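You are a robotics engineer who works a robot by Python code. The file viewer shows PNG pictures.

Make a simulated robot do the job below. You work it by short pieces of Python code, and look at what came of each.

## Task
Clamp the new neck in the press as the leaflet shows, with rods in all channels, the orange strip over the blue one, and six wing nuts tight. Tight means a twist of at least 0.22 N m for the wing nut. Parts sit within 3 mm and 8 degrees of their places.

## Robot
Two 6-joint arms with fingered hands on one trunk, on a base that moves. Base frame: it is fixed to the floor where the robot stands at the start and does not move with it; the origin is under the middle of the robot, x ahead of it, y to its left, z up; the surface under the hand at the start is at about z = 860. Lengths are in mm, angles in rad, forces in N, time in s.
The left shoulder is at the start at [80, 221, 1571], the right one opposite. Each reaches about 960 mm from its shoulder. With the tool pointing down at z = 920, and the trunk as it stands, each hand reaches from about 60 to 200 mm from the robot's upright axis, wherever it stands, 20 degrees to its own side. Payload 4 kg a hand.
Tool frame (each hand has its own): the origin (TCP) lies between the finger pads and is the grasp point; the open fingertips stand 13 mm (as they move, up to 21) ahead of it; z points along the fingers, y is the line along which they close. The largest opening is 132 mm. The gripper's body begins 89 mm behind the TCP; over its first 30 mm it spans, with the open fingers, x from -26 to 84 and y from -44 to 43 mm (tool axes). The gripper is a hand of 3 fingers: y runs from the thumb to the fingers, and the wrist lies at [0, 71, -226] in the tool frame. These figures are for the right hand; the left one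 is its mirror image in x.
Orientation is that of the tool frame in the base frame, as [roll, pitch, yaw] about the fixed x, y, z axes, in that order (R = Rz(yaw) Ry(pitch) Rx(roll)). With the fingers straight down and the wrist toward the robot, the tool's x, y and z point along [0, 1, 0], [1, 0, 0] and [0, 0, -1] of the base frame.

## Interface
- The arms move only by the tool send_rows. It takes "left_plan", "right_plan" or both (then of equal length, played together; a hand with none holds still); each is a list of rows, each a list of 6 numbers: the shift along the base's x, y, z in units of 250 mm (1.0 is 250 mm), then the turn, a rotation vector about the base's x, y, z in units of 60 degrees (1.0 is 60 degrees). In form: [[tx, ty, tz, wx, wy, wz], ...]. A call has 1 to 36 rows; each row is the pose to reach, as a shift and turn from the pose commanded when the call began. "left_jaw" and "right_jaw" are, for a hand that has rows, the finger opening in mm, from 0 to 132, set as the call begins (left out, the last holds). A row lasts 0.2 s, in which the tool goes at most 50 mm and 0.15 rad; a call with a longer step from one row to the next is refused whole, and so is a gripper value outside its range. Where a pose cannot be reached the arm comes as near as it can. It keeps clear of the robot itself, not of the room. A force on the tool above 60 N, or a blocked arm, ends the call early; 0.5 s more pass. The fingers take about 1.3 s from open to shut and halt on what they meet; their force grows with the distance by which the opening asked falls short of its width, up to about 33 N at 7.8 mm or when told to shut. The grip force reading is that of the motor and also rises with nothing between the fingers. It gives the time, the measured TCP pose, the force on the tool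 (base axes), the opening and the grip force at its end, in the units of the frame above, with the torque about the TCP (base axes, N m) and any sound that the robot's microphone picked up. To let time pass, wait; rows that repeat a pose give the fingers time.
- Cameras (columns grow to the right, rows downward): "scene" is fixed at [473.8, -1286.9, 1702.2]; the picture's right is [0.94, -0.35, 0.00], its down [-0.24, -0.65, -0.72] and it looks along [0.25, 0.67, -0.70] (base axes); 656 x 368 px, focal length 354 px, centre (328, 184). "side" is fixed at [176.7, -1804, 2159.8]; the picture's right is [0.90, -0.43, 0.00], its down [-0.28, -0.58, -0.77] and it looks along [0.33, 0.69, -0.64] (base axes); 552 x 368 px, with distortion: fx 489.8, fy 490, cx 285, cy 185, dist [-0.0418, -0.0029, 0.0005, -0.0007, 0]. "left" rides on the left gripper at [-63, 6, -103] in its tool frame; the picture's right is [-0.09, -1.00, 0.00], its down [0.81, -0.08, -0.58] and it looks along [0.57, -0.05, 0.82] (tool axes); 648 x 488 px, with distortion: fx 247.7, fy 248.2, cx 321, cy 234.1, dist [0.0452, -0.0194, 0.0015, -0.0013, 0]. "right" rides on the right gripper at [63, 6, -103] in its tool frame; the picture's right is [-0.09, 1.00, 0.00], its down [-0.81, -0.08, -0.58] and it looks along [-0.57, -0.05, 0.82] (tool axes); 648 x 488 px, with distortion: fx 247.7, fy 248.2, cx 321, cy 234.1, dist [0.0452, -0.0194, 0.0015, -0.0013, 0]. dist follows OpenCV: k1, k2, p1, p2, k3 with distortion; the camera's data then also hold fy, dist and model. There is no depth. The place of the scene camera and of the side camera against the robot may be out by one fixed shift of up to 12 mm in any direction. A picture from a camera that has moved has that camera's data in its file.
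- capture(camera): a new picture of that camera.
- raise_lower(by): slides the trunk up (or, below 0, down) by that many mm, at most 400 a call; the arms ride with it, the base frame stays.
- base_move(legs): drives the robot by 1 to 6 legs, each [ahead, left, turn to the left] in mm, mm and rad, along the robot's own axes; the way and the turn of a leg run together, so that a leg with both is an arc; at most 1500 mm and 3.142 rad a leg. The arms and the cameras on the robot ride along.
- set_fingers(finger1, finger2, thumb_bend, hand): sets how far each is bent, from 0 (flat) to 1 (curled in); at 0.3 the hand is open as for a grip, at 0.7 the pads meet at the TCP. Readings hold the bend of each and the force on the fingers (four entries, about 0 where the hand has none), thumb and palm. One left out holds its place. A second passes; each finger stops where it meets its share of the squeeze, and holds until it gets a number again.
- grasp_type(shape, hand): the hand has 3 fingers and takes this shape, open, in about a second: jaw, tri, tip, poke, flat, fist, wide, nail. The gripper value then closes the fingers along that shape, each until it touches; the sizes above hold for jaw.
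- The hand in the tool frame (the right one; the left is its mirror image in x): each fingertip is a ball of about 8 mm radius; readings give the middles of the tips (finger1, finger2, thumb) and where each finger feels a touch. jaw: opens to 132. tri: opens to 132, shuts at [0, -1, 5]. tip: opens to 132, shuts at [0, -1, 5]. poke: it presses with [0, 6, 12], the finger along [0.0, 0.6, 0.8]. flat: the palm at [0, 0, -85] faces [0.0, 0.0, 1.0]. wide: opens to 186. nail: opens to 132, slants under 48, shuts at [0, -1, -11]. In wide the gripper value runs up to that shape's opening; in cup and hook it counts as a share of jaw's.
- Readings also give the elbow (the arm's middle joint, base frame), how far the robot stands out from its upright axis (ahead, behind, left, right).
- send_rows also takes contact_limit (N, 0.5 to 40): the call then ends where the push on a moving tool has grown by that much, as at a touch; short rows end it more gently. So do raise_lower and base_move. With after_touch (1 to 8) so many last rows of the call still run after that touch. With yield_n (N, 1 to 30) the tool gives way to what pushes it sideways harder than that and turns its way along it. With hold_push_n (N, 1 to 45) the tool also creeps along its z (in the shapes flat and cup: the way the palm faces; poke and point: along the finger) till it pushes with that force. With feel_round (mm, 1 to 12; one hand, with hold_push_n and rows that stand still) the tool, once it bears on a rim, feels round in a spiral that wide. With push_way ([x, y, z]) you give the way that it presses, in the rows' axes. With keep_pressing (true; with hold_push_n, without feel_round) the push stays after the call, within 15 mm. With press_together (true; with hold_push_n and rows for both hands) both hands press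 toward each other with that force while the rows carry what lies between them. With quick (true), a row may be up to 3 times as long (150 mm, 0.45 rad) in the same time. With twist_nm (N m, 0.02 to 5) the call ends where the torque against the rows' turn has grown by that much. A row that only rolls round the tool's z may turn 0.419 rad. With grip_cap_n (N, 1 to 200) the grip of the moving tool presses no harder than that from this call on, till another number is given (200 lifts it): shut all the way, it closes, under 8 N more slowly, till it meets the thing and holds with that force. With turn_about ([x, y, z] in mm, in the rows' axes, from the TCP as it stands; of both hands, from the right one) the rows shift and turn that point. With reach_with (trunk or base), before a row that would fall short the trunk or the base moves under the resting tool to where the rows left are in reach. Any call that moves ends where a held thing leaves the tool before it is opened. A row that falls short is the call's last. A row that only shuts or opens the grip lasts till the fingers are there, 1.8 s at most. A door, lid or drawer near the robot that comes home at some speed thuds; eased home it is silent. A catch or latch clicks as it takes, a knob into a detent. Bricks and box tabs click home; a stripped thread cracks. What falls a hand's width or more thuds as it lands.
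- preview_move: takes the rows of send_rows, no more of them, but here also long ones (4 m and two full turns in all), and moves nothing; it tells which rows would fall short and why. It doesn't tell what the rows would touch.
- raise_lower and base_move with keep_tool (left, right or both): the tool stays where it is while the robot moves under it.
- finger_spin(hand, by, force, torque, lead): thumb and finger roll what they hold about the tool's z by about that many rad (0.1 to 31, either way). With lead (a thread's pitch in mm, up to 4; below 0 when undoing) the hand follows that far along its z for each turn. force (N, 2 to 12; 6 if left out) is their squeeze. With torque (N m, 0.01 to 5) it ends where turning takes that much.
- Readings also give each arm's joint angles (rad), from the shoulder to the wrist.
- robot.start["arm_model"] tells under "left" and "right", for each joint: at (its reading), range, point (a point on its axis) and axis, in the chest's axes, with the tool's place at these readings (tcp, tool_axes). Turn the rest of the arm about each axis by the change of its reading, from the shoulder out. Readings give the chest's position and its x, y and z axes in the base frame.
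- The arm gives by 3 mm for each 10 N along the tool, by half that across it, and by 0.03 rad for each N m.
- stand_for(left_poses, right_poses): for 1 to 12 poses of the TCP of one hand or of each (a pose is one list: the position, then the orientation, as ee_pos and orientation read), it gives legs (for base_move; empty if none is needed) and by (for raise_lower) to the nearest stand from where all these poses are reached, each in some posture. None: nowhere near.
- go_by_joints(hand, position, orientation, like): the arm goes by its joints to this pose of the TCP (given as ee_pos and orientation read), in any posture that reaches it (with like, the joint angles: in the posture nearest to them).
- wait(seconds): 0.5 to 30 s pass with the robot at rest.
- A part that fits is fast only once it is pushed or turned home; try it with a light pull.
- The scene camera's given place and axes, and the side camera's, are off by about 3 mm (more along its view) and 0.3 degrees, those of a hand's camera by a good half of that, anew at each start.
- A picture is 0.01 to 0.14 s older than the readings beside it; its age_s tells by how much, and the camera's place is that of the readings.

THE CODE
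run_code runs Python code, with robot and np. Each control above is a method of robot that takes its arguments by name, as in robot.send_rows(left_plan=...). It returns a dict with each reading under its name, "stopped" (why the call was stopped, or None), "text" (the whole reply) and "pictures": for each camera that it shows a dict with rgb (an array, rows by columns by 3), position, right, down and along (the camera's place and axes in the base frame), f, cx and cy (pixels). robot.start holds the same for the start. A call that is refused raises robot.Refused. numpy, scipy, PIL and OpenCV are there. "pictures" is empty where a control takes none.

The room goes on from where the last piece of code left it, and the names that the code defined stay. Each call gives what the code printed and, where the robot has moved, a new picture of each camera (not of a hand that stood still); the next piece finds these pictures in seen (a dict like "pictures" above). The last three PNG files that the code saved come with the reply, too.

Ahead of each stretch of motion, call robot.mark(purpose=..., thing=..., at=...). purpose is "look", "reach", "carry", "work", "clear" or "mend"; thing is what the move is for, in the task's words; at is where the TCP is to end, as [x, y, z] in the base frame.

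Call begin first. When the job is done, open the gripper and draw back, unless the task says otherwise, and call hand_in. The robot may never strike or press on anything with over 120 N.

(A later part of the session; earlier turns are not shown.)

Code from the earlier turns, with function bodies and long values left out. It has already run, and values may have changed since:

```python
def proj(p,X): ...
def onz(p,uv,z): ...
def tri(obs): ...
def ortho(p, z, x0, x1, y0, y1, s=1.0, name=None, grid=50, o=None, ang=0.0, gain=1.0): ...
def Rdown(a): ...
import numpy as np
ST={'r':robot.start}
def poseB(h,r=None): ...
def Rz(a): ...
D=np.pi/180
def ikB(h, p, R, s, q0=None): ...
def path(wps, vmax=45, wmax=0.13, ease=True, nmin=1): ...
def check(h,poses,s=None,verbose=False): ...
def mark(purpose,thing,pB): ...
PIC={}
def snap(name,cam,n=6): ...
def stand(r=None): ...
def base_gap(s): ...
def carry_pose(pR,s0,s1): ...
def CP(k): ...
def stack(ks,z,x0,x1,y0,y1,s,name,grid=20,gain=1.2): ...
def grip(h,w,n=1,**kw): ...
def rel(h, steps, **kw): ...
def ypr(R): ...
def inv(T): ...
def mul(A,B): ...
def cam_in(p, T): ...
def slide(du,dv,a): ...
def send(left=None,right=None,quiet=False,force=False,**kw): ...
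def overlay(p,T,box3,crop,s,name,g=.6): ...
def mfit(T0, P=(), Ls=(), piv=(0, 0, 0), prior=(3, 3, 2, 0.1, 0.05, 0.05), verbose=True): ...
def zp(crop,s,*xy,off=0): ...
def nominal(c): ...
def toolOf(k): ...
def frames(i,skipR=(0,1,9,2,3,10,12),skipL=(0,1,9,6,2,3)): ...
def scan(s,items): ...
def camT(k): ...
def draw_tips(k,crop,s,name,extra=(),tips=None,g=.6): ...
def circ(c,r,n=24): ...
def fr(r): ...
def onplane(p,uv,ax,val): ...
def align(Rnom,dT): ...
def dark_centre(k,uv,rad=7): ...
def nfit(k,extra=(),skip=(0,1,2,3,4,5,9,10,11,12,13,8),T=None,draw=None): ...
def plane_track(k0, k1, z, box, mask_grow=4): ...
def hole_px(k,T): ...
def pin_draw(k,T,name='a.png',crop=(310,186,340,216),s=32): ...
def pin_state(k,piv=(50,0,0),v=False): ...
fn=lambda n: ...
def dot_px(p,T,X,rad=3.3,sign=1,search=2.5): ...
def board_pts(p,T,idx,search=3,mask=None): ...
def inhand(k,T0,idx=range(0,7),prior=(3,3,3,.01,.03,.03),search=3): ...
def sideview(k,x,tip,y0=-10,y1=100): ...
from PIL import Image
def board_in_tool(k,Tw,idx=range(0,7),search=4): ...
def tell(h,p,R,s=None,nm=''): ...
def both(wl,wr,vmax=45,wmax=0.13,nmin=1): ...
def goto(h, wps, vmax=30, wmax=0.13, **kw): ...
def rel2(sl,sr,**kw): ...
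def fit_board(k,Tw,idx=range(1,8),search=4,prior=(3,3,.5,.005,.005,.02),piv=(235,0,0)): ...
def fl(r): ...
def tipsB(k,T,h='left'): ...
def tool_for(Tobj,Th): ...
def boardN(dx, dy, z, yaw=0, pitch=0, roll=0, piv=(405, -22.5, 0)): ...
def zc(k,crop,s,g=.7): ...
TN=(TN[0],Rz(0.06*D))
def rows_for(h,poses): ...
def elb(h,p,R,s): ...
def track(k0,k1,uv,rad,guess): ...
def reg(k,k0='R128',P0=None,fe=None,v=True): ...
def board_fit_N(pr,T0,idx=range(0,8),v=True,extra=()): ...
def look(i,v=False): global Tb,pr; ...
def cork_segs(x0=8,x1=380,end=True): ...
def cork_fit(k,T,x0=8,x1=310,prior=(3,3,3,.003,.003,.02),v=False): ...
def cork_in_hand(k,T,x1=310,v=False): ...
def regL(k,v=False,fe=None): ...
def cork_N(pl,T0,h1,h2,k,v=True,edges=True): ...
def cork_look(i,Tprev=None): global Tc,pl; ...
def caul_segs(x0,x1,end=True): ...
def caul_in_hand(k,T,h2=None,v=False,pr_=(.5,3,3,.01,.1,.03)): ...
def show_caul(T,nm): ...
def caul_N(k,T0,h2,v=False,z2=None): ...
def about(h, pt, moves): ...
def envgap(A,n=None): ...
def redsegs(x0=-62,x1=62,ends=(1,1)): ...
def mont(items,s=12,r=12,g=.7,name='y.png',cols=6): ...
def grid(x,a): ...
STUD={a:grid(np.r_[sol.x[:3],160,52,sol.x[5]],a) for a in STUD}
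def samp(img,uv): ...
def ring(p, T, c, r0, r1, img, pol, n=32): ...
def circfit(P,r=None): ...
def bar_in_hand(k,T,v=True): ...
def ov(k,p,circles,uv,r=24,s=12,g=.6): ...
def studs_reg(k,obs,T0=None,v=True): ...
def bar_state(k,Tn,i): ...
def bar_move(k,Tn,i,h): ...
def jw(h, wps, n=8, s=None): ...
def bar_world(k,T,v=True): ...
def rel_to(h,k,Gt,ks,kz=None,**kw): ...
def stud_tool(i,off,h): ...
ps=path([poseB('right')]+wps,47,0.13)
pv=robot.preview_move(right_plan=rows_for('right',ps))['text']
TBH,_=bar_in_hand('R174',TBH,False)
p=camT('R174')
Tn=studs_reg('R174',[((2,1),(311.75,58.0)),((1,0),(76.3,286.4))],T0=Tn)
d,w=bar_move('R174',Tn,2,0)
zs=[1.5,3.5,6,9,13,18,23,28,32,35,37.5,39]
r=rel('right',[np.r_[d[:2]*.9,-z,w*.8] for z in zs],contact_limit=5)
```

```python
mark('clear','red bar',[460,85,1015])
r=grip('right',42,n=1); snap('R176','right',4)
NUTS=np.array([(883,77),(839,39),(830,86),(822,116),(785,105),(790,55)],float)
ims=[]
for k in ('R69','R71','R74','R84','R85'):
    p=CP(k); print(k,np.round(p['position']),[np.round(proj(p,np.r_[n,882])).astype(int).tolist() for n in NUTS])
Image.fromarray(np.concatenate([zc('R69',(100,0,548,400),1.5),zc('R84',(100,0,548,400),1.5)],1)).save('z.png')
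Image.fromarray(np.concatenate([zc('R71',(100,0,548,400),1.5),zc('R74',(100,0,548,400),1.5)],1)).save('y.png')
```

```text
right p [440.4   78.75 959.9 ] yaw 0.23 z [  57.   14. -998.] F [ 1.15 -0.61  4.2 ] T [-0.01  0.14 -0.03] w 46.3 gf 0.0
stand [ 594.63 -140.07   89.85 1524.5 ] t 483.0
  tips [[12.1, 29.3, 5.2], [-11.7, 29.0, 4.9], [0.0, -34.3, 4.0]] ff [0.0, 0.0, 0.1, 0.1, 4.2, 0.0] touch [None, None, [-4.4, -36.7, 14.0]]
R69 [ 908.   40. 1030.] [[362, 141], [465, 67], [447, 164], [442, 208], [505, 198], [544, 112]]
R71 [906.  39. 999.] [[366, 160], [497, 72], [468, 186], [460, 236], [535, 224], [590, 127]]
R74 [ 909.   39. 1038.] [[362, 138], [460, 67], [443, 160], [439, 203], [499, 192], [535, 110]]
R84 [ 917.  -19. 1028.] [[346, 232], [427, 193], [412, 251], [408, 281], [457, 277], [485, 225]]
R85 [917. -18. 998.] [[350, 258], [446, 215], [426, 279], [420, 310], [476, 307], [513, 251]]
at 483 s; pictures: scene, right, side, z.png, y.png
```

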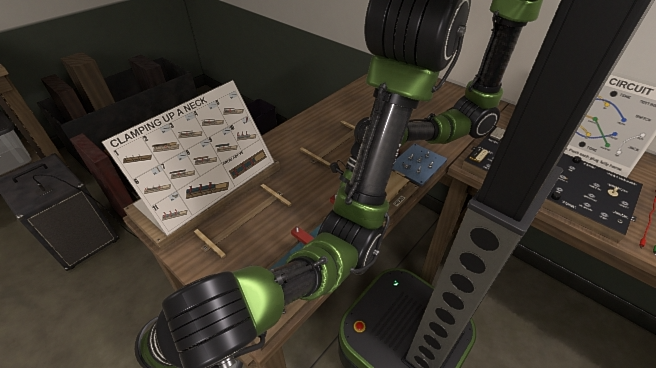

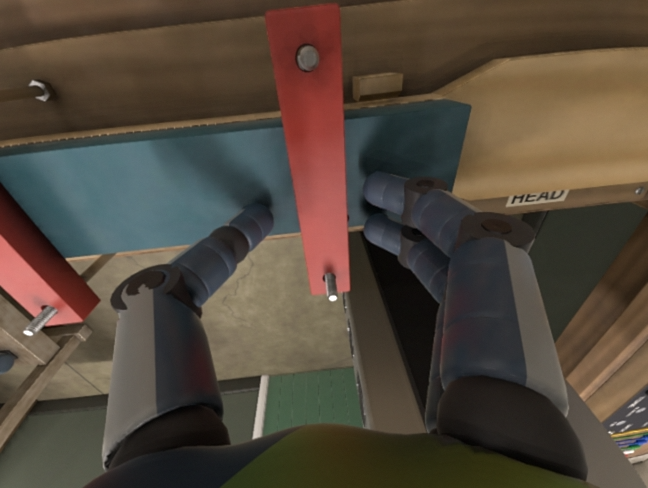

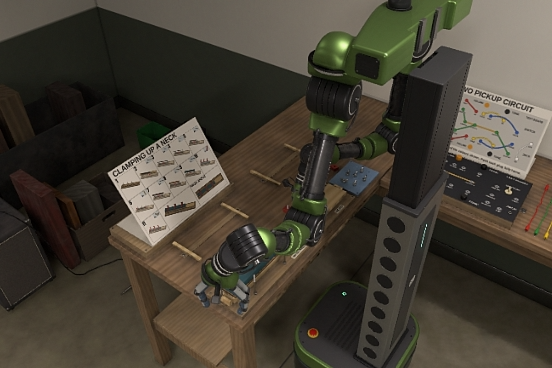

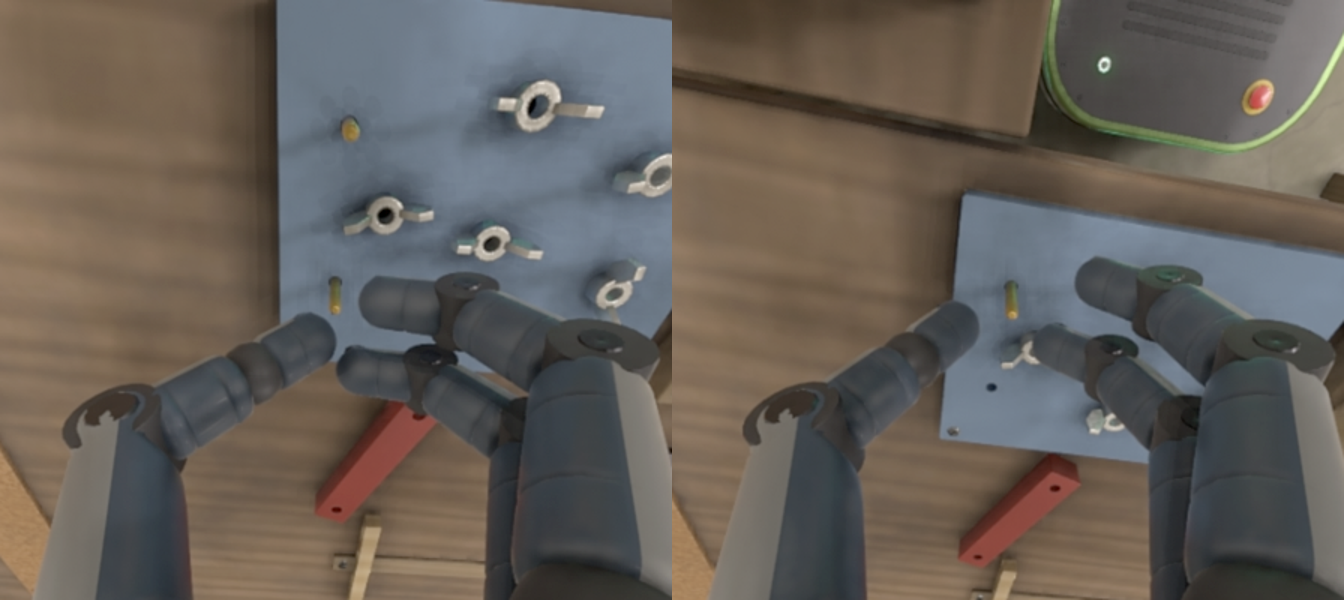

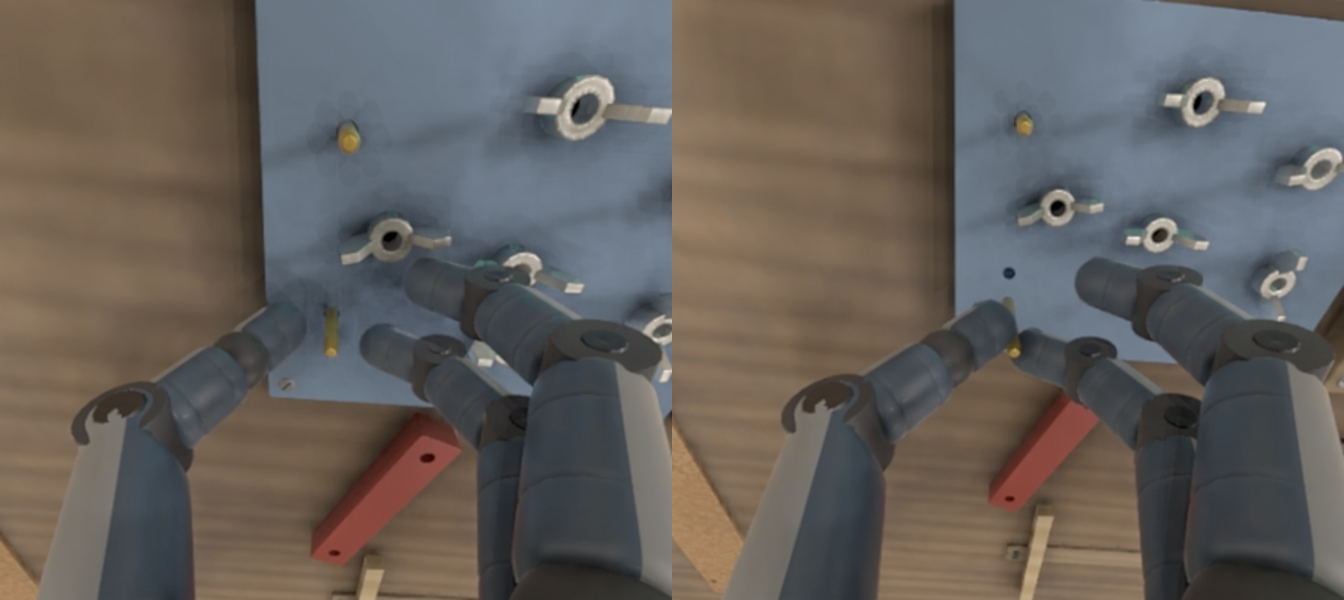

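```python
mont([('R71',(364,160)),('R71',(495,72)),('R69',(430,164)),('R69',(508,195)),('R69',(540,116)),('R85',(350,258))],r=48,s=5,cols=3,g=.8)
stack(['R69','R74'],880,760,920,15,140,5,'z.png',grid=10)
hA=onz(CP('R84'),dark_centre('R84',(303.3,371.3),5)[0],876); hB=onz(CP('R84'),dark_centre('R84',(355.3,326),5)[0],876); print(hA,hB,np.linalg.norm(hA-hB))
ang=np.arctan2(*(hA-hB)[[1,0]]); TB=((hA+hB)/2,Rz(ang)); print(TB[0],ang/D)
```

```text
[887.02 286.88 876.  ] [847.74 190.06 876.  ] 104.48413945525833
[867.38 238.47 876.  ] 67.91642932886792
at 483 s; pictures: y.png, z.png
```

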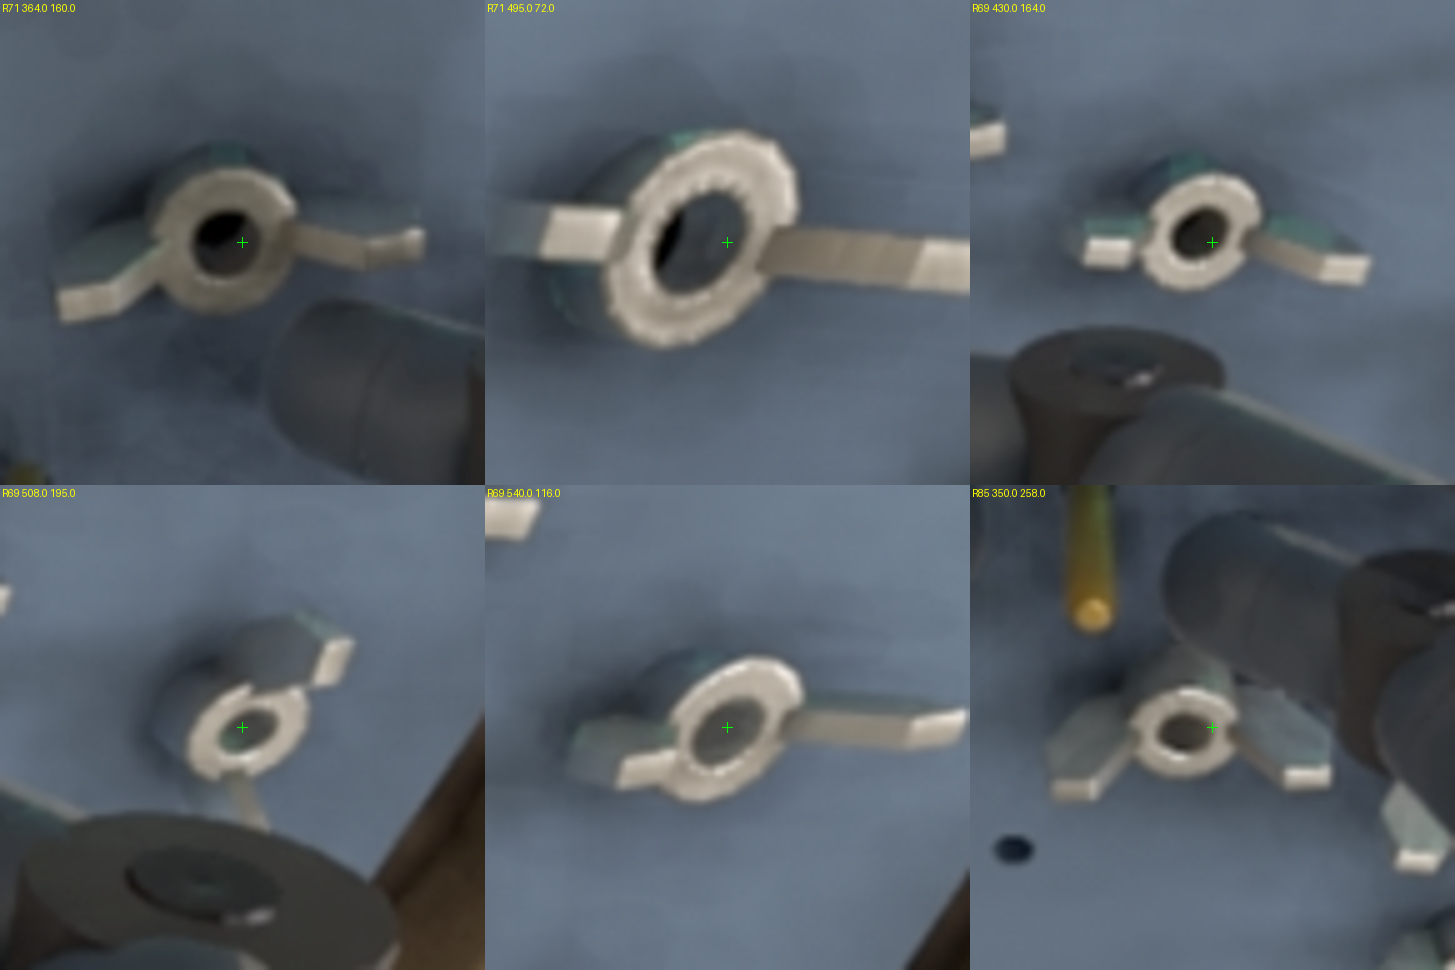

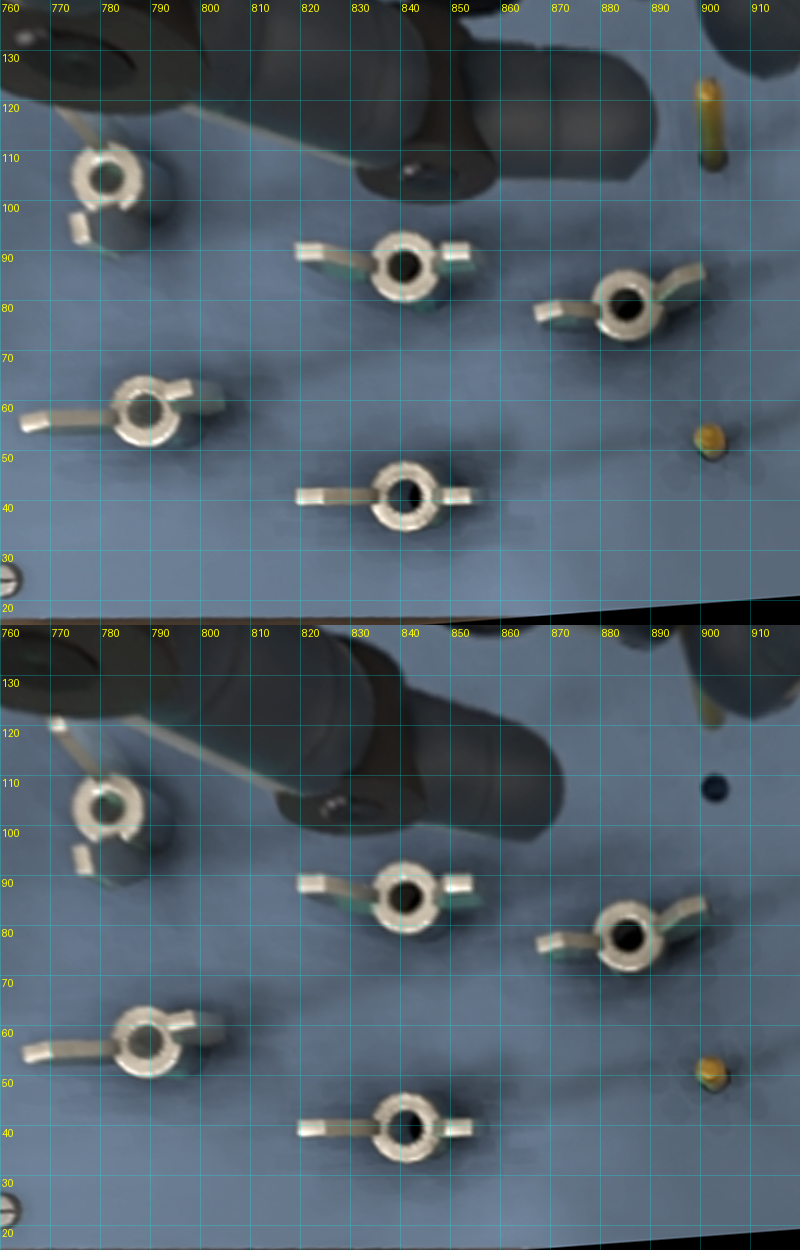

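```python
a_,b_=CP('R71'),CP('R85')
for nm,x,y in [('boss',(360.5,160.1),(344.3,259.1)),('wingR',(333.1,172.1),(322.5,270.5)),('wingL',(394.5,161.1),(368.9,267.9))]: print(nm,tri([(a_,np.array(x)),(b_,np.array(y))]))
RG=Rdown(ang-np.pi/2); pg=TB[0]+TB[1]@[-12,0,0]
tell('right',pg,RG); tell('right',pg+[0,0,24],RG)
p0,R0=poseB('right')
wps=[(p0+[0,0,22],R0),(p0+[22,4,48],R0),(np.array([660,165,990.]),Rdown(350*D)),(pg+[-40,-10,55],RG),(pg+[0,0,24],RG)]
ps=path([poseB('right')]+wps,45,0.13); print(len(ps)); check('right',ps)
pv=robot.preview_move(right_plan=rows_for('right',ps))['text']; print(pv); assert 'every row' in pv
mark('reach','red bar',pg)
r=goto('right',wps,45); fr(r)
snap('R177','right',6); TB=bar_world('R177',TB)
```

```text
boss (array([886.51,  76.1 , 885.21]), [0.25, 0.25])
wingR (array([899.15,  79.61, 893.65]), [0.27, 0.27])
wingL (array([873.78,  72.38, 894.46]), [0.31, 0.31])
 right [863. 227. 876.] m0.45 s209 q [ 0.41 -0.25  0.    1.78  0.7  -1.56  1.53] elbow [ 792. -111. 1152.]
 right [863. 227. 900.] m0.40 s229 q [ 0.41 -0.26  0.    1.85  0.7  -1.61  1.57] elbow [ 791. -114. 1152.]
13
right 13 rows: joint margin 0.28, stretch left 229, leaflet gap 290, arm lowest z 1074, max dq 0.19
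every row is in reach
right fingertips at the last pose, as now bent (base frame): [[1110.0, -340.0, 894.0], [1113.0, -364.0, 894.0], [1049.0, -358.0, 895.0]]
right p [861.21 227.59 898.6 ] yaw -22.30 z [    4.    -5. -1000.] F [-0.05 -0.09  0.1 ] T [ 0.    0.   -0.03] w 42.7 gf 0.0
stand [ 595.24 -140.62   89.85 1525.6 ] t 486.8
486.8 [[12.1, 29.3, 5.2], [-11.7, 29.0, 4.9], [0.1, -31.3, 3.9]] [0.57, 0.57, 0.57] [0.1, 0.1, 0.0, 0.0, 0.0, 0.0] None [-0.05 -0.09  0.1 ]
  seg res px 0:0.02(78) 1:0.03(78) 2:-0.06(9) 3:-0.01(17) | mad 0.07
  dx [-0.16  0.03 -0.19] drot deg [-0.    0.02  0.08]
 [867.53 236.25 876.21] [67.99  0.02 -0.  ]
at 487 s; pictures: scene, right, side
```

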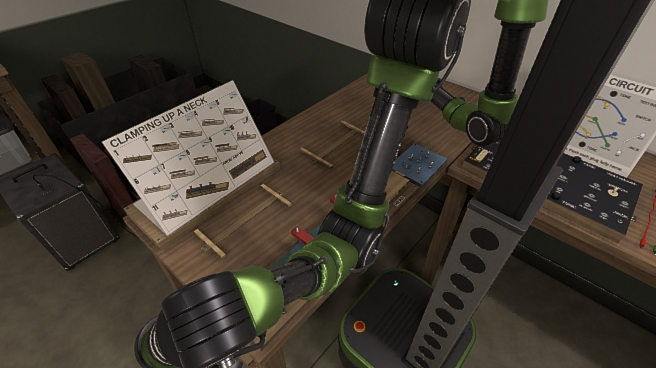

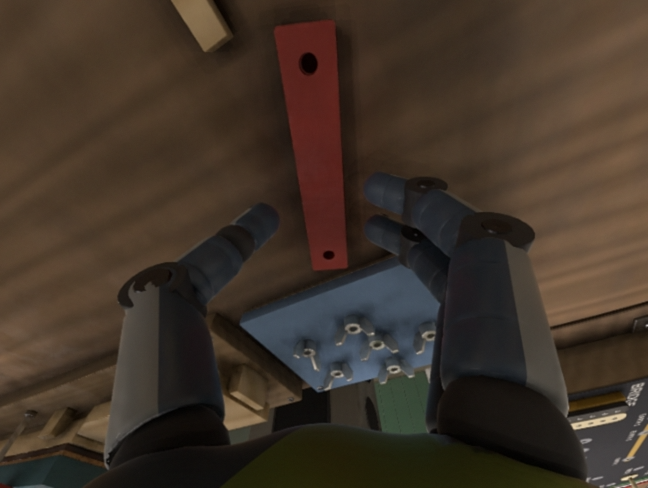

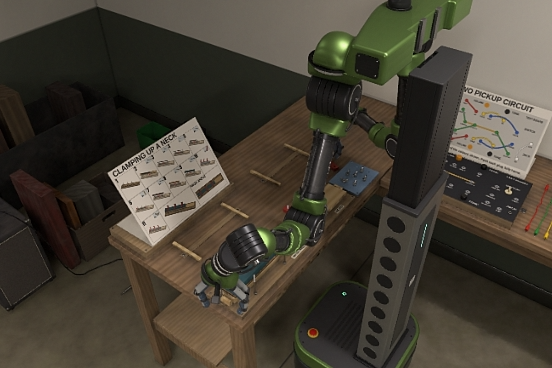

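```python
Gt=(TB[0]+TB[1]@[-12,0,0.3],TB[1]@Rdown(270*D))
r=rel_to('right','R177',Gt,[.5,.9,1,1],[.25,.6,.88,1],contact_limit=5); fr(r)
r=grip('right',0,n=1,grip_cap_n=25); fr(r)
snap('R178','right',6); TBH,_=bar_in_hand('R178',mul(inv(toolOf('R178')),TB))
def okaz(p,sb,azs=range(0,360,15),m0=0.05):
    o=[]
    for az in azs:
        q,m,sl,P=ikB('right',np.array(p,float),Rdown(az*D),np.array(sb,float))
        if q is None: continue
        e=P[2]-[sb[0],sb[1],0]; body=np.hypot(e[0],e[1]+170)
        if m>m0 and sl>35 and body>240: o.append('%d%s'%(az,'-' if q[6]>0 else '+'))
    return ' '.join(o)
for sb in [(480,-230,90,1525),(440,-250,90,1525),(440,-290,90,1486),(480,-230,90,1486),(420,-230,90,1525),(440,-230,100,1525),(440,-280,105,1525)]:
    print(sb,np.round(base_gap(np.array(sb,float))[:3]))
    for nm,p in [('s1b',(122,142,970)),('s1f',(122,38,990)),('s2f',(282,38,990)),('s3f',(442,38,990)),('s3b',(442,142,970)),('n790',(793,55,890)),('n885',(885,77,890))]: print('    ',nm,okaz(p,sb))
```

```text
move [  0.36  -1.04 -21.72] [0.24 0.3  0.18]
right p [862.34 226.53 875.9 ] yaw -22.24 z [   -2.     1. -1000.] F [0.32 0.17 0.4 ] T [ 0.03 -0.01  0.03] w 42.7 gf 0.1
stand [ 595.11 -140.66   89.86 1525.6 ] t 488.2
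488.2 [[12.1, 29.3, 5.2], [-11.7, 29.0, 4.9], [0.1, -31.3, 3.9]] [0.57, 0.57, 0.57] [0.0, 0.1, 0.0, 0.0, 0.0, 0.1] None [0.32 0.17 0.4 ]
right p [862.34 226.53 875.5 ] yaw -22.24 z [   -2.     1. -1000.] F [-0.8  0.2  0.2] T [-0.   -0.04  0.02] w 21.8 gf 24.9
stand [ 595.15 -140.57   89.86 1525.6 ] t 490.0
  tips [[12.3, 17.2, 4.5], [-12.7, 18.3, 5.1], [-0.3, -17.5, 3.9]] ff [11.7, 10.8, 0.0, 0.0, 22.5, 0.0] touch [[11.4, 12.0, 5.1], [-11.6, 12.2, 4.4], [0.2, -11.8, 3.2]]
490.0 [[12.3, 17.2, 4.5], [-12.7, 18.3, 5.1], [-0.3, -17.5, 3.9]] [0.65, 0.64, 0.63] [11.7, 10.8, 0.0, 0.0, 22.5, 0.0] [[11.4, 12.0, 5.1], [-11.6, 12.2, 4.4], [0.2, -11.8, 3.2]] [-0.8  0.2  0.2]
  hole 52 [52.02  0.02  3.52] 0.09
  hole -52 [-51.99   0.01   3.5 ] 0.19
R178 bar [12.4   0.52 -0.67] [ -0.59  -0.17 179.91] bottom ring [52.    1.07] 26 0.08
(480, -230, 90, 1525) [130. 145. 145.]
     s1b 0- 15- 300+ 315+ 345-
     s1f 0- 15- 30- 45- 60- 255+ 270+ 285+ 300+ 315+ 330+
     s2f 0- 15- 30- 45- 60- 75- 240+ 255+ 270+ 285+ 300+ 315+ 345-
     s3f 0- 15- 30- 45- 240+ 255+ 270+ 285+ 300+ 315+ 345-
     s3b 0- 15- 30- 45- 225+ 240+ 255+ 270+ 285+ 300+ 330- 345-
     n790 135+ 150+ 165+
     n885 120+ 135+ 150+ 165+ 180+ 285- 300- 315- 330-
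(440, -250, 90, 1525) [ 99. 165. 185.]
     s1b 0- 15- 30- 270+ 285+ 300+ 315+ 345-
     s1f 0- 15- 30- 45- 60- 75- 90- 225+ 240+ 255+ 270+ 285+ 300+ 315+ 330+
     s2f 0- 15- 30- 45- 60- 240+ 255+ 270+ 285+ 300+ 315+ 345-
     s3f 0- 15- 30- 45- 240+ 255+ 270+ 285+ 300+ 330- 345-
     s3b 0- 15- 30- 210+ 225+ 240+ 255+ 270+ 285+ 315- 330- 345-
     n790 135+ 150+ 165+ 180+ 315- 330- 345-
     n885 120+ 135+ 150+ 165+ 180+ 195+ 210+ 240- 255- 270- 285- 300- 315- 330-
(440, -290, 90, 1486) [119. 205. 186.]
     s1b 0- 15- 30- 270+ 285+ 300+ 315+ 345-
     s1f 0- 15- 30- 45- 60- 75- 90- 225+ 240+ 255+ 270+ 285+ 300+ 315+ 345-
     s2f 0- 15- 30- 45- 240+ 255+ 270+ 285+ 300+ 315+ 345-
     s3f 0- 15- 30- 240+ 255+ 270+ 285+ 300+ 330- 345-
     s3b 0- 15- 30- 210+ 225+ 240+ 255+ 270+ 285+ 315- 330- 345-
     n790 150+ 165+ 180+ 195+ 210+ 300- 315- 330- 345-
     n885 135+ 150+ 165+ 180+ 195+ 210+ 240- 255- 270- 285- 300- 315- 330-
(480, -230, 90, 1486) [130. 145. 145.]
     s1b 0- 15- 30- 270+ 285+ 300+ 315+ 345-
     s1f 0- 15- 30- 45- 60- 75- 240+ 255+ 270+ 285+ 300+ 315+ 330+
     s2f 0- 15- 30- 45- 60- 255+ 270+ 285+ 300+ 315+
     s3f 0- 15- 30- 45- 255+ 270+ 285+ 300+ 345-
     s3b 0- 15- 30- 225+ 240+ 255+ 270+ 285+ 300+ 330- 345-
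     n790 150+ 165+
     n885 135+ 150+ 165+ 180+ 285- 300- 315- 330-
(420, -230, 90, 1525) [ 73. 145. 205.]
     s1b 0- 15- 30- 45- 60- 240+ 255+ 270+ 285+ 300+ 315+ 345-
     s1f 0- 15- 30- 45- 60- 75- 90- 225+ 240+ 255+ 270+ 285+ 300+ 315+ 330+
     s2f 0- 15- 30- 45- 60- 240+ 255+ 270+ 285+ 300+ 315+ 345-
     s3f 0- 15- 30- 45- 240+ 255+ 270+ 285+ 300+ 330- 345-
     s3b 0- 15- 30- 210+ 225+ 240+ 255+ 270+ 285+ 315- 330- 345-
     n790 135+ 150+ 315- 330- 345-
     n885 120+ 135+ 150+ 165+ 180+ 195+ 210+ 240- 255- 270- 285- 300- 315- 330-
(440, -230, 100, 1525) [ 79. 122. 202.]
     s1b 0- 15- 30- 45- 60- 75- 240+ 255+ 270+ 285+ 300+ 315+ 345-
     s1f 0- 15- 30- 45- 60- 75- 90- 240+ 255+ 270+ 285+ 300+ 315+ 330+
     s2f 0- 15- 30- 45- 60- 255+ 270+ 285+ 300+ 315+
     s3f 0- 15- 30- 45- 240+ 255+ 270+ 285+ 300+ 315+ 330- 345-
     s3b 0- 15- 30- 225+ 240+ 255+ 270+ 285+ 300+ 330- 345-
     n790 120+ 135+ 300- 315- 330-
     n885 105+ 120+ 135+ 150+ 165+ 180+ 195+ 210+ 225- 240- 255- 270- 285- 300- 315- 330-
(440, -280, 105, 1525) [110. 162. 217.]
     s1b 0- 15- 30- 45- 60- 240+ 255+ 270+ 285+ 300+ 315+ 345-
     s1f 0- 15- 30- 45- 60- 75- 90- 240+ 255+ 270+ 285+ 300+ 315+ 330+
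     s2f 0- 15- 30- 45- 60- 240+ 255+ 270+ 285+ 300+ 315+ 345-
     s3f 0- 15- 30- 45- 240+ 255+ 270+ 285+ 300+ 330- 345-
     s3b 0- 15- 30- 210+ 225+ 240+ 255+ 270+ 285+ 315- 330- 345-
     n790 120+ 135+ 150+ 165+ 180+ 285- 300- 315- 330-
     n885 120+ 135+ 150+ 165+ 180+ 195+ 210+ 240- 255- 270- 285- 300- 315- 330-
at 490 s; pictures: scene, right, side
```

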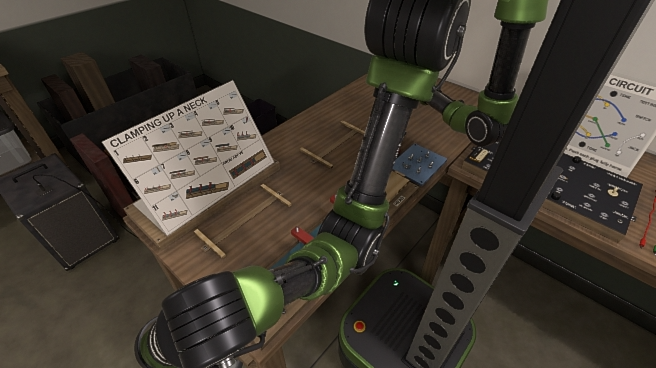

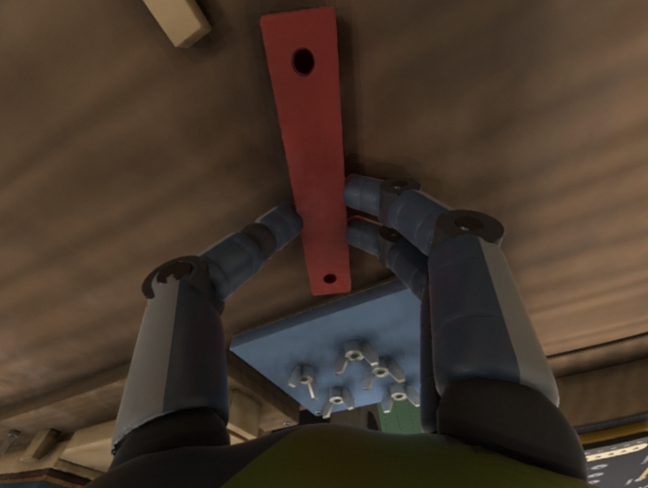

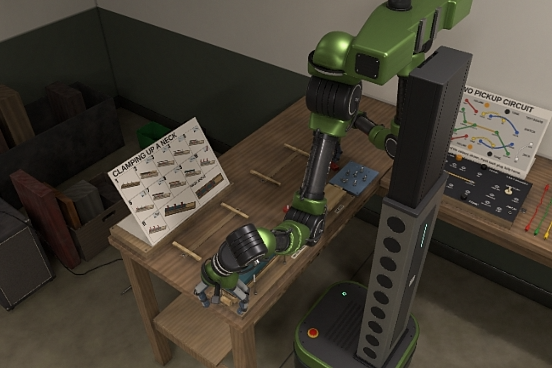

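```python
import inspect
print(stand(), poseB('right'), poseB('left'))
```

```text
[ 595.15 -140.57   89.86 1525.6 ] (array([862.34, 226.53, 875.5 ]), array([[ 0.38,  0.93, -0.  ],
       [ 0.93, -0.38,  0.  ],
       [-0.  , -0.  , -1.  ]])) (array([-105.89,  -58.18, 1145.4 ]), array([[ 0.87,  0.49, -0.  ],
       [ 0.49, -0.87, -0.  ],
       [-0.  , -0.  , -1.  ]]))
at 490 s; pictures: none, as the robot has not moved
```

```python
Image.fromarray(zc('R178',(0,0,648,488),1.5)).save('a.png')
Image.fromarray(zc('R177',(0,0,648,488),1.5)).save('b.png')
snap('S179','scene'); Image.fromarray(zc('S179',(0,0,656,368),2,.9)).save('c.png')
```

```text
at 490 s; pictures: a.png, b.png, c.png
```

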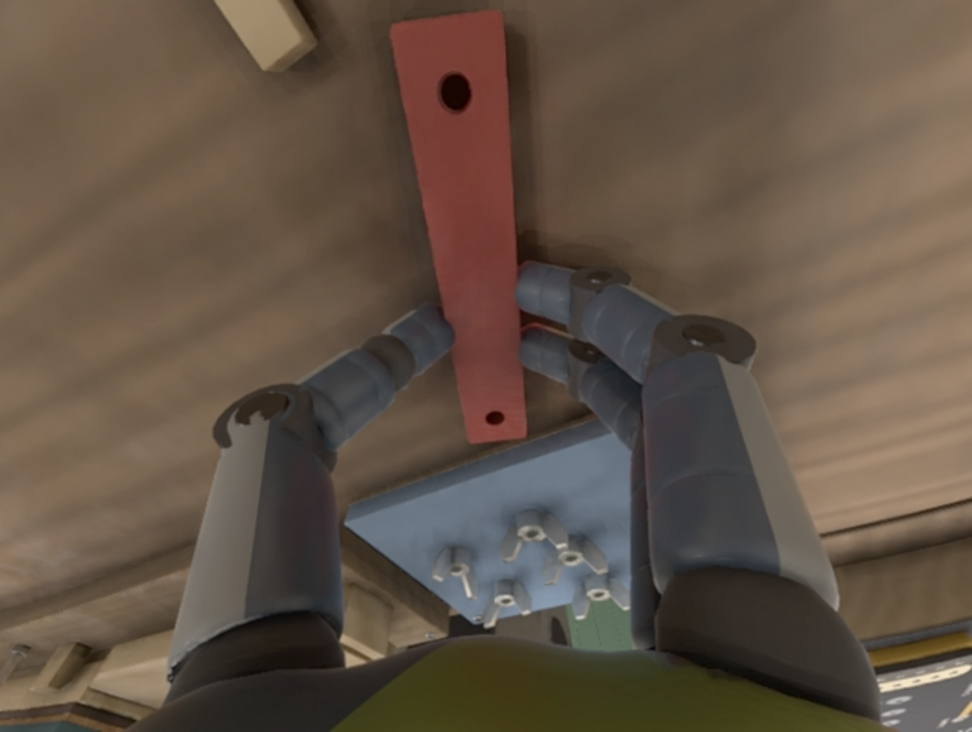

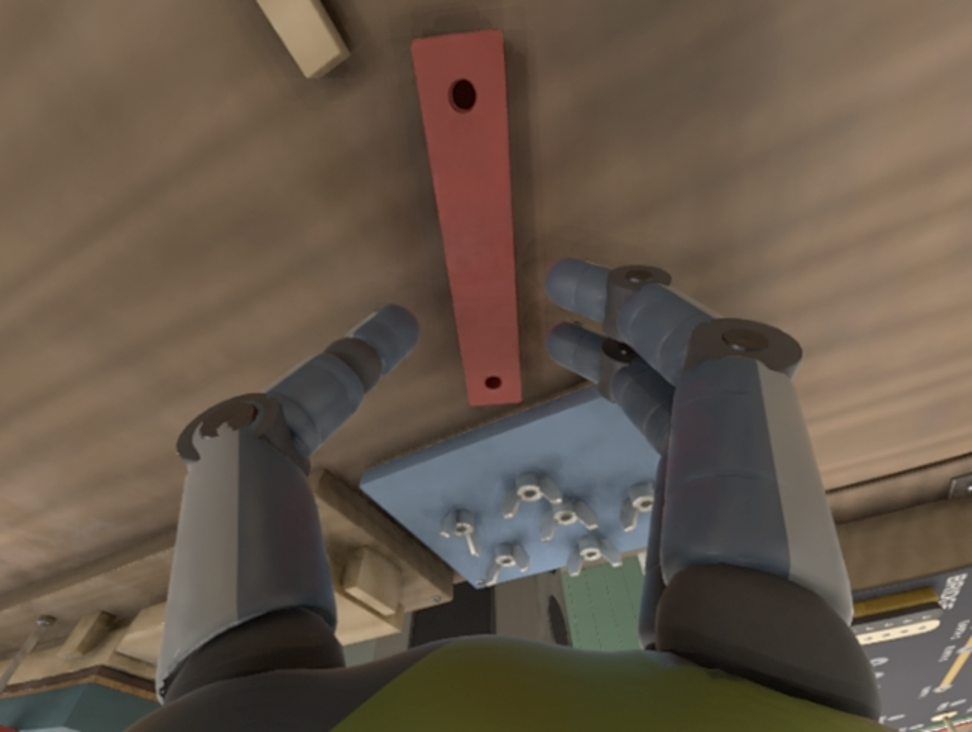

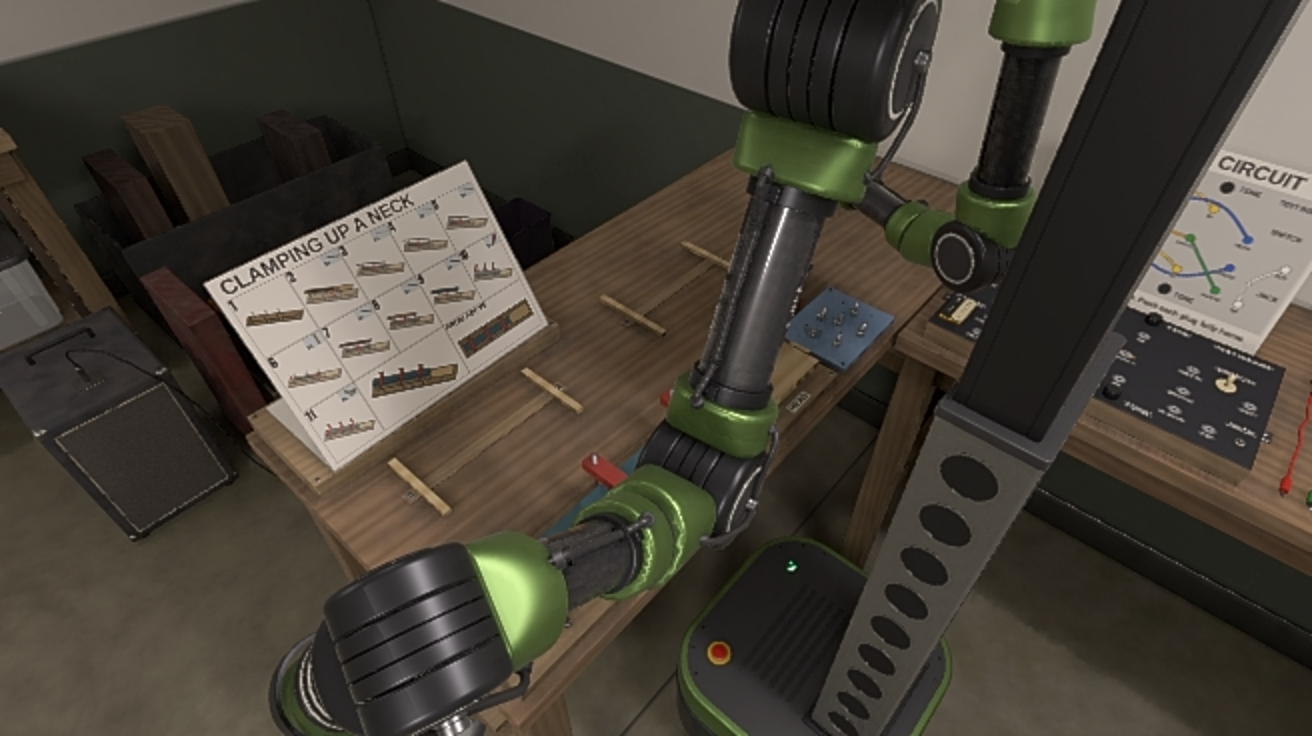

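```python
print([k for k in ST['r'].keys()])
print(ST['r']['text'])
seenset=set()
for k,p in PIC.items():
    if 'st' in p:
        for h in ('left','right'):
            t=np.array(p['st'][h+'_fingertips']); sh=p['st'].get(h+'_shape',p['st'].get(h+'_grasp type'))
            key=(h,str(sh),tuple(np.round(t[:,0]/3)),round(t[0,1]/10))
            if key not in seenset:
                seenset.add(key); print(k,h,sh,np.round(t,1).tolist())
```

```text
['stopped', 'text', 'clock', 'left_ee_pos', 'left_orientation', 'left_force', 'left_torque', 'left_width', 'left_finger_force', 'left_shape', 'left_bend', 'left_finger forces', 'left_fingertips', 'left_joint angles', 'left_elbow', 'right_ee_pos', 'right_orientation', 'right_force', 'right_torque', 'right_width', 'right_finger_force', 'right_shape', 'right_bend', 'right_finger forces', 'right_fingertips', 'right_joint angles', 'right_elbow', 'trunk travel left (down, up)', 'robot x, y, heading', 'stands out', 'chest position', 'chest axes', 'pictures', 'arm_model', "left joints allow a turn about the tool's z of", "right joints allow a turn about the tool's z of", 'left_mean force', 'right_mean force', 'right_touch', 'stopped in row 7 (right hand)', 'stopped in row 6 (right hand)', 'stopped in row 5 (right hand)', 'right_still pressing with', 'right hand out of reach, approached as far as the arm can', 'left hand out of reach, approached as far as the arm can', 'stopped in row 4 (right hand)', 'stopped in row 3 (right hand)', 'left_touch', 'stopped in row 5 (left hand)', 'stopped in row 11 (right hand)', 'stopped in row 12 (right hand)']
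clock: 490.0
left_ee_pos: [362.0, -1063.2, 1145.4]
left_orientation: [-3.141, 0.003, 1.008]
left_force: [0.2, 0.0, 0.1]
left_mean force: [-0.12, 0.04, 0.07]
left_torque: [0.02, 0.01, -0.01]
left_width: 71.1
left_finger_force: 0.0
left_shape: jaw
left_bend: [0.49, 0.48, 0.48]
left_finger forces: [0.0, 0.0, 0.0, 0.0, 0.0, 0.0]
left_fingertips: [[-12.8, 42.9, 5.4], [12.1, 43.6, 4.3], [-0.4, -45.5, 4.6]]
left_joint angles: [1.712, 0.335, 0.0, 1.927, 0.675, -1.878, 2.288]
left_elbow: [654.7, -931.6, 1182.0]
right_ee_pos: [1082.0, -356.0, 875.5]
right_orientation: [-3.139, 0.0, 1.673]
right_force: [-0.8, -0.2, 0.2]
right_mean force: [-0.18, -0.08, 0.09]
right_torque: [0.02, -0.04, 0.02]
right_width: 21.8
right_finger_force: 24.9
right_shape: jaw
right_bend: [0.65, 0.64, 0.63]
right_finger forces: [11.7, 10.8, 0.0, 0.0, 22.5, 0.0]
right_fingertips: [[12.3, 17.2, 4.5], [-12.7, 18.3, 5.1], [-0.3, -17.5, 3.9]]
right_touch: [[11.4, 12.0, 5.1], [-11.6, 12.2, 4.4], [0.2, -11.8, 3.2]]
right_joint angles: [0.415, -0.26, 0.0, 1.794, 0.7, -1.562, 1.525]
right_elbow: [1181.1, -687.8, 1152.6]
right joints allow a turn about the tool's z of: [1.222, -0.698]
trunk travel left (down, up): [-777.0, 63.0]
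robot x, y, heading: [1020.3, -807.2, 2.059]
stands out: [448.0, 290.0, 779.0, 399.0]
chest position: [1016.2, -803.2, 1525.6]
chest axes: [[-0.4688, 0.8833, -0.0006], [-0.8833, -0.4688, -0.001], [-0.0012, 0.0001, 1.0]]
R0 left jaw [[-12.1, 73.4, 5.3], [12.6, 73.9, 4.5], [0.4, -74.4, 4.3]]
R0 right jaw [[11.7, 73.9, 4.6], [-13.0, 74.3, 5.5], [0.0, -74.5, 3.9]]
R5 right jaw [[11.8, 51.0, 4.0], [-12.1, 51.5, 5.8], [-0.4, -51.9, 3.5]]
R6 right jaw [[12.3, 9.5, 5.1], [-12.0, 9.7, 4.5], [-0.2, -13.2, 3.0]]
R7 right jaw [[11.5, 26.3, 5.1], [-12.4, 26.1, 4.9], [-0.5, -42.4, 2.2]]
R16 right jaw [[12.5, 18.1, 5.2], [-12.4, 18.1, 5.9], [-0.1, -19.7, 4.1]]
R18 right jaw [[11.8, 3.3, 3.8], [-11.6, 3.5, 3.1], [0.9, -0.4, -1.2]]
R28 right nail [[11.6, 15.8, -11.2], [-11.9, 16.0, -10.7], [0.2, -15.8, -12.4]]
R32 right fingers [[12.5, 16.5, 4.5], [-12.3, 17.0, 4.2], [-0.3, -41.5, 10.5]]
R37 right fingers [[12.1, 25.4, 4.9], [-11.8, 24.2, 5.5], [-0.2, -104.3, -15.5]]
R41 right nail [[11.8, 34.7, -1.1], [-11.6, 35.3, -0.4], [0.9, -34.7, -2.2]]
R45 right nail [[12.2, 7.2, -11.5], [-11.5, 6.8, -10.9], [-0.6, -7.1, -12.5]]
R93 right nail [[11.7, 42.4, 4.1], [-13.1, 42.4, 4.6], [0.4, -43.3, 2.9]]
R95 right nail [[12.4, 2.8, -12.9], [-11.7, 3.1, -13.0], [-0.5, -2.6, -14.1]]
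R97 right jaw [[11.8, 39.9, 5.7], [-11.7, 40.0, 5.4], [0.1, -40.6, 4.1]]
R108 right flat [[12.2, 24.8, 15.6], [-12.2, 25.7, 15.9], [0.2, 23.2, 0.8]]
R117 right fingers [[12.0, 13.8, 15.3], [-12.0, 16.2, 16.6], [-0.6, -40.8, 3.5]]
R123 left jaw [[-11.4, 50.2, 6.2], [12.5, 49.7, 6.0], [0.4, -50.4, 3.6]]
L124 left jaw [[-11.8, 44.9, 6.3], [11.9, 44.8, 6.1], [0.1, -47.6, 4.4]]
L127 right nail [[12.8, 73.4, 5.2], [-12.3, 74.6, 5.6], [0.3, -74.8, 3.6]]
R130 left jaw [[-12.4, 34.6, 5.2], [11.3, 34.8, 5.3], [0.2, -33.7, 2.7]]
R138 right nail [[12.3, 58.1, 5.0], [-12.9, 57.5, 6.3], [0.4, -59.2, 4.4]]
at 490 s; pictures: none, as the robot has not moved
```

```python
import time
Image.fromarray(ortho(CP('R177'),893.5,750,930,10,160,s=5,name='a.png',grid=20,gain=1.6))
Image.fromarray(ortho(CP('R178'),893.5,750,930,10,160,s=5,name='b.png',grid=20,gain=1.6))
t0=time.time()
def feas(p,az,sb,m0=0.05):
    q,m,sl,P=ikB('right',np.array(p,float),Rdown(az*D),np.array(sb,float))
    if q is None: return 0
    e=P[2]-[sb[0],sb[1],0]; ax=Rz(sb[2]*D)@np.array([-170,0,0]); body=np.hypot(e[0]-ax[0],e[1]-ax[1])
    return (1 if q[6]>0 else -1) if (m>m0 and sl>35 and body>240) else 0
def rng(p,sb,azs=range(225,450,15)):
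    return ''.join({1:'-',-1:'+',0:'.'}[feas(p,a,sb)] for a in azs)
print('az from 225 by 15')
for sb in [(440,-250,90,1525),(440,-300,90,1525),(400,-300,90,1525),(400,-340,90,1525),(360,-300,90,1525),(360,-340,90,1480),(400,-300,100,1525),(400,-300,80,1525)]:
    print(sb,[rng(p,sb) for p in [(792,57,888),(792,57,1000),(886,76,888),(122,38,985),(122,142,975),(442,38,985),(442,142,975)]])
print(time.time()-t0)
```

```text
az from 225 by 15
(440, -250, 90, 1525) ['......---......', '......-........', '.-------.......', '++++++++.------', '...++++.----...', '++++++.------..', '+++++.------...']
(440, -300, 90, 1525) ['+...-----......', '+..-----.......', '+--------......', '.++++++.------.', '....+++.--.....', '++++++.-----...', '+++++.------...']
(400, -300, 90, 1525) ['+.-------......', '+.-----........', '.--------......', '+++++++.-------', '..+++++.----...', '+++++.------...', '+++++.------...']
(400, -340, 90, 1525) ['+.-------......', '+.------.......', '.--------......', '+++++++.-------', '...+++.----....', '+++++.------...', '+++++.------...']
(360, -300, 90, 1525) ['+--------......', '..-----........', '.--------......', '+++++++.-------', '++++++.-------.', '+++++.-----....', '++++.------....']
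(360, -340, 90, 1480) ['+.------.......', '+.-----........', '.-------.......', '+++++++.------.', '++++++.------..', '+++++.-----....', '++++.------....']
(400, -300, 100, 1525) ['...------......', '..-----........', '.-------.......', '+++++++.-------', '+++++++.------.', '+++++.------...', '+++++.------...']
(400, -300, 80, 1525) ['+.-------......', '+.------.......', '+--------......', '.++++++.------.', '....++.---.....', '+++++.------...', '+++++.------...']
1.626413345336914
at 490 s; pictures: a.png, b.png
```

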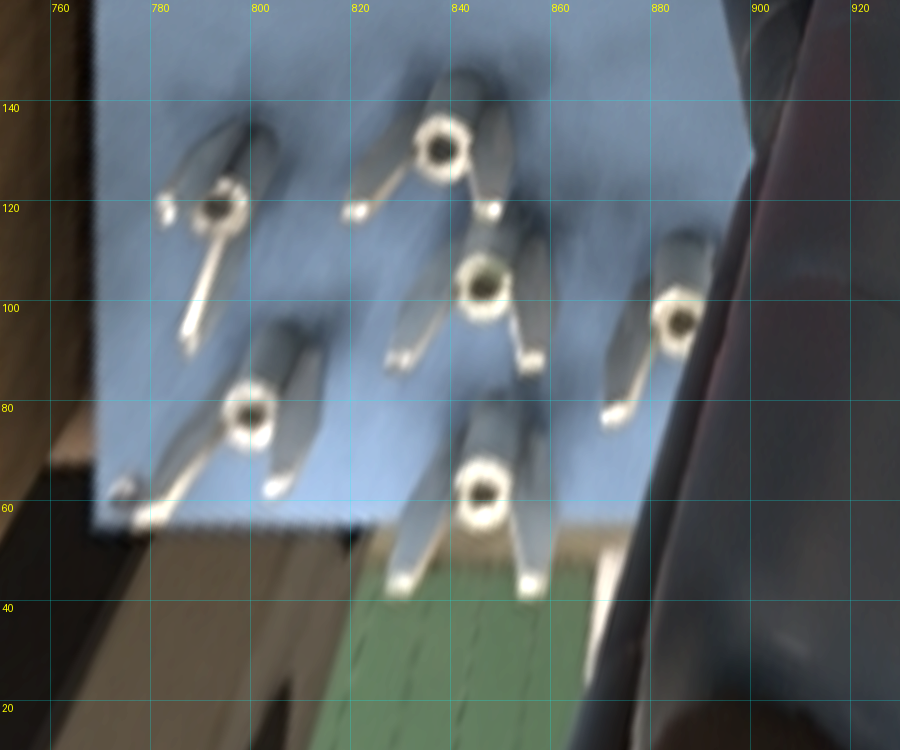

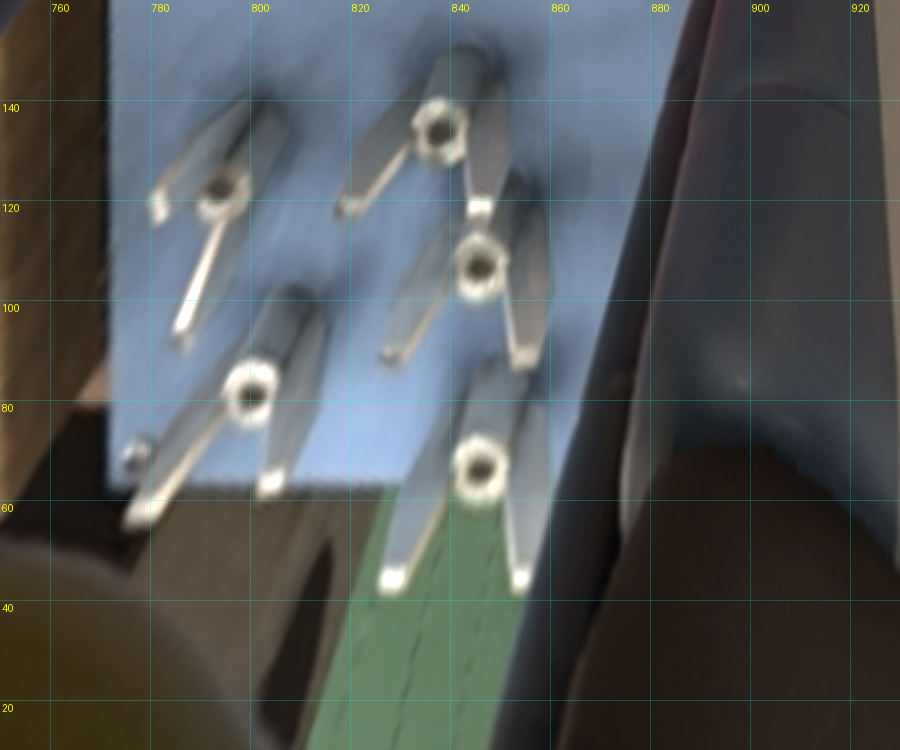

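```python
S1=np.array([380,-300,90,1525.6]); s0=stand()
GH=stud_tool(0,24,14); print(GH[0],ypr(GH[1]))
Pend=carry_pose((np.r_[GH[0][:2],1012],GH[1]),S1,s0); print(Pend[0])
p0,R0=poseB('right')
wps=[(p0+[0,0,35],R0),(np.array([810,228,985.]),Rdown(343*D)),(np.array([690,232,1012.]),Rdown(350*D)),Pend]
ps=path([poseB('right')]+wps,45,.13); print(len(ps)); check('right',ps)
pv=robot.preview_move(right_plan=rows_for('right',ps)); print(pv['text'][:400])
mark('carry','red bar',Pend[0])
r=send(right=ps)
print(r['stopped'], r['right_finger forces'])
```

```text
[ 145.44   77.73 1004.1 ] [  89.47   -0.17 -179.91]
[ 361.54  237.75 1012.  ]
15
right 15 rows: joint margin 0.27, stretch left 156, leaflet gap 201, arm lowest z 1068, max dq 0.15
every row is in reach
right fingertips at the last pose, as now bent (base frame): [[646.0, -563.0, 1009.0], [658.0, -584.0, 1009.0], [620.0, -590.0, 1011.0]]
right p [ 363.15  239.37 1012.1 ] yaw -0.42 z [   -6.    -3. -1000.] F [ 0.29  0.98 -0.4 ] T [-0.01 -0.02  0.02] w 21.9 gf 24.8
stand [ 593.44 -139.32   89.86 1523.8 ] t 494.1
None [11.3, 12.0, 0.1, 0.0, 23.1, 0.0]
at 494 s; pictures: scene, right, side
```

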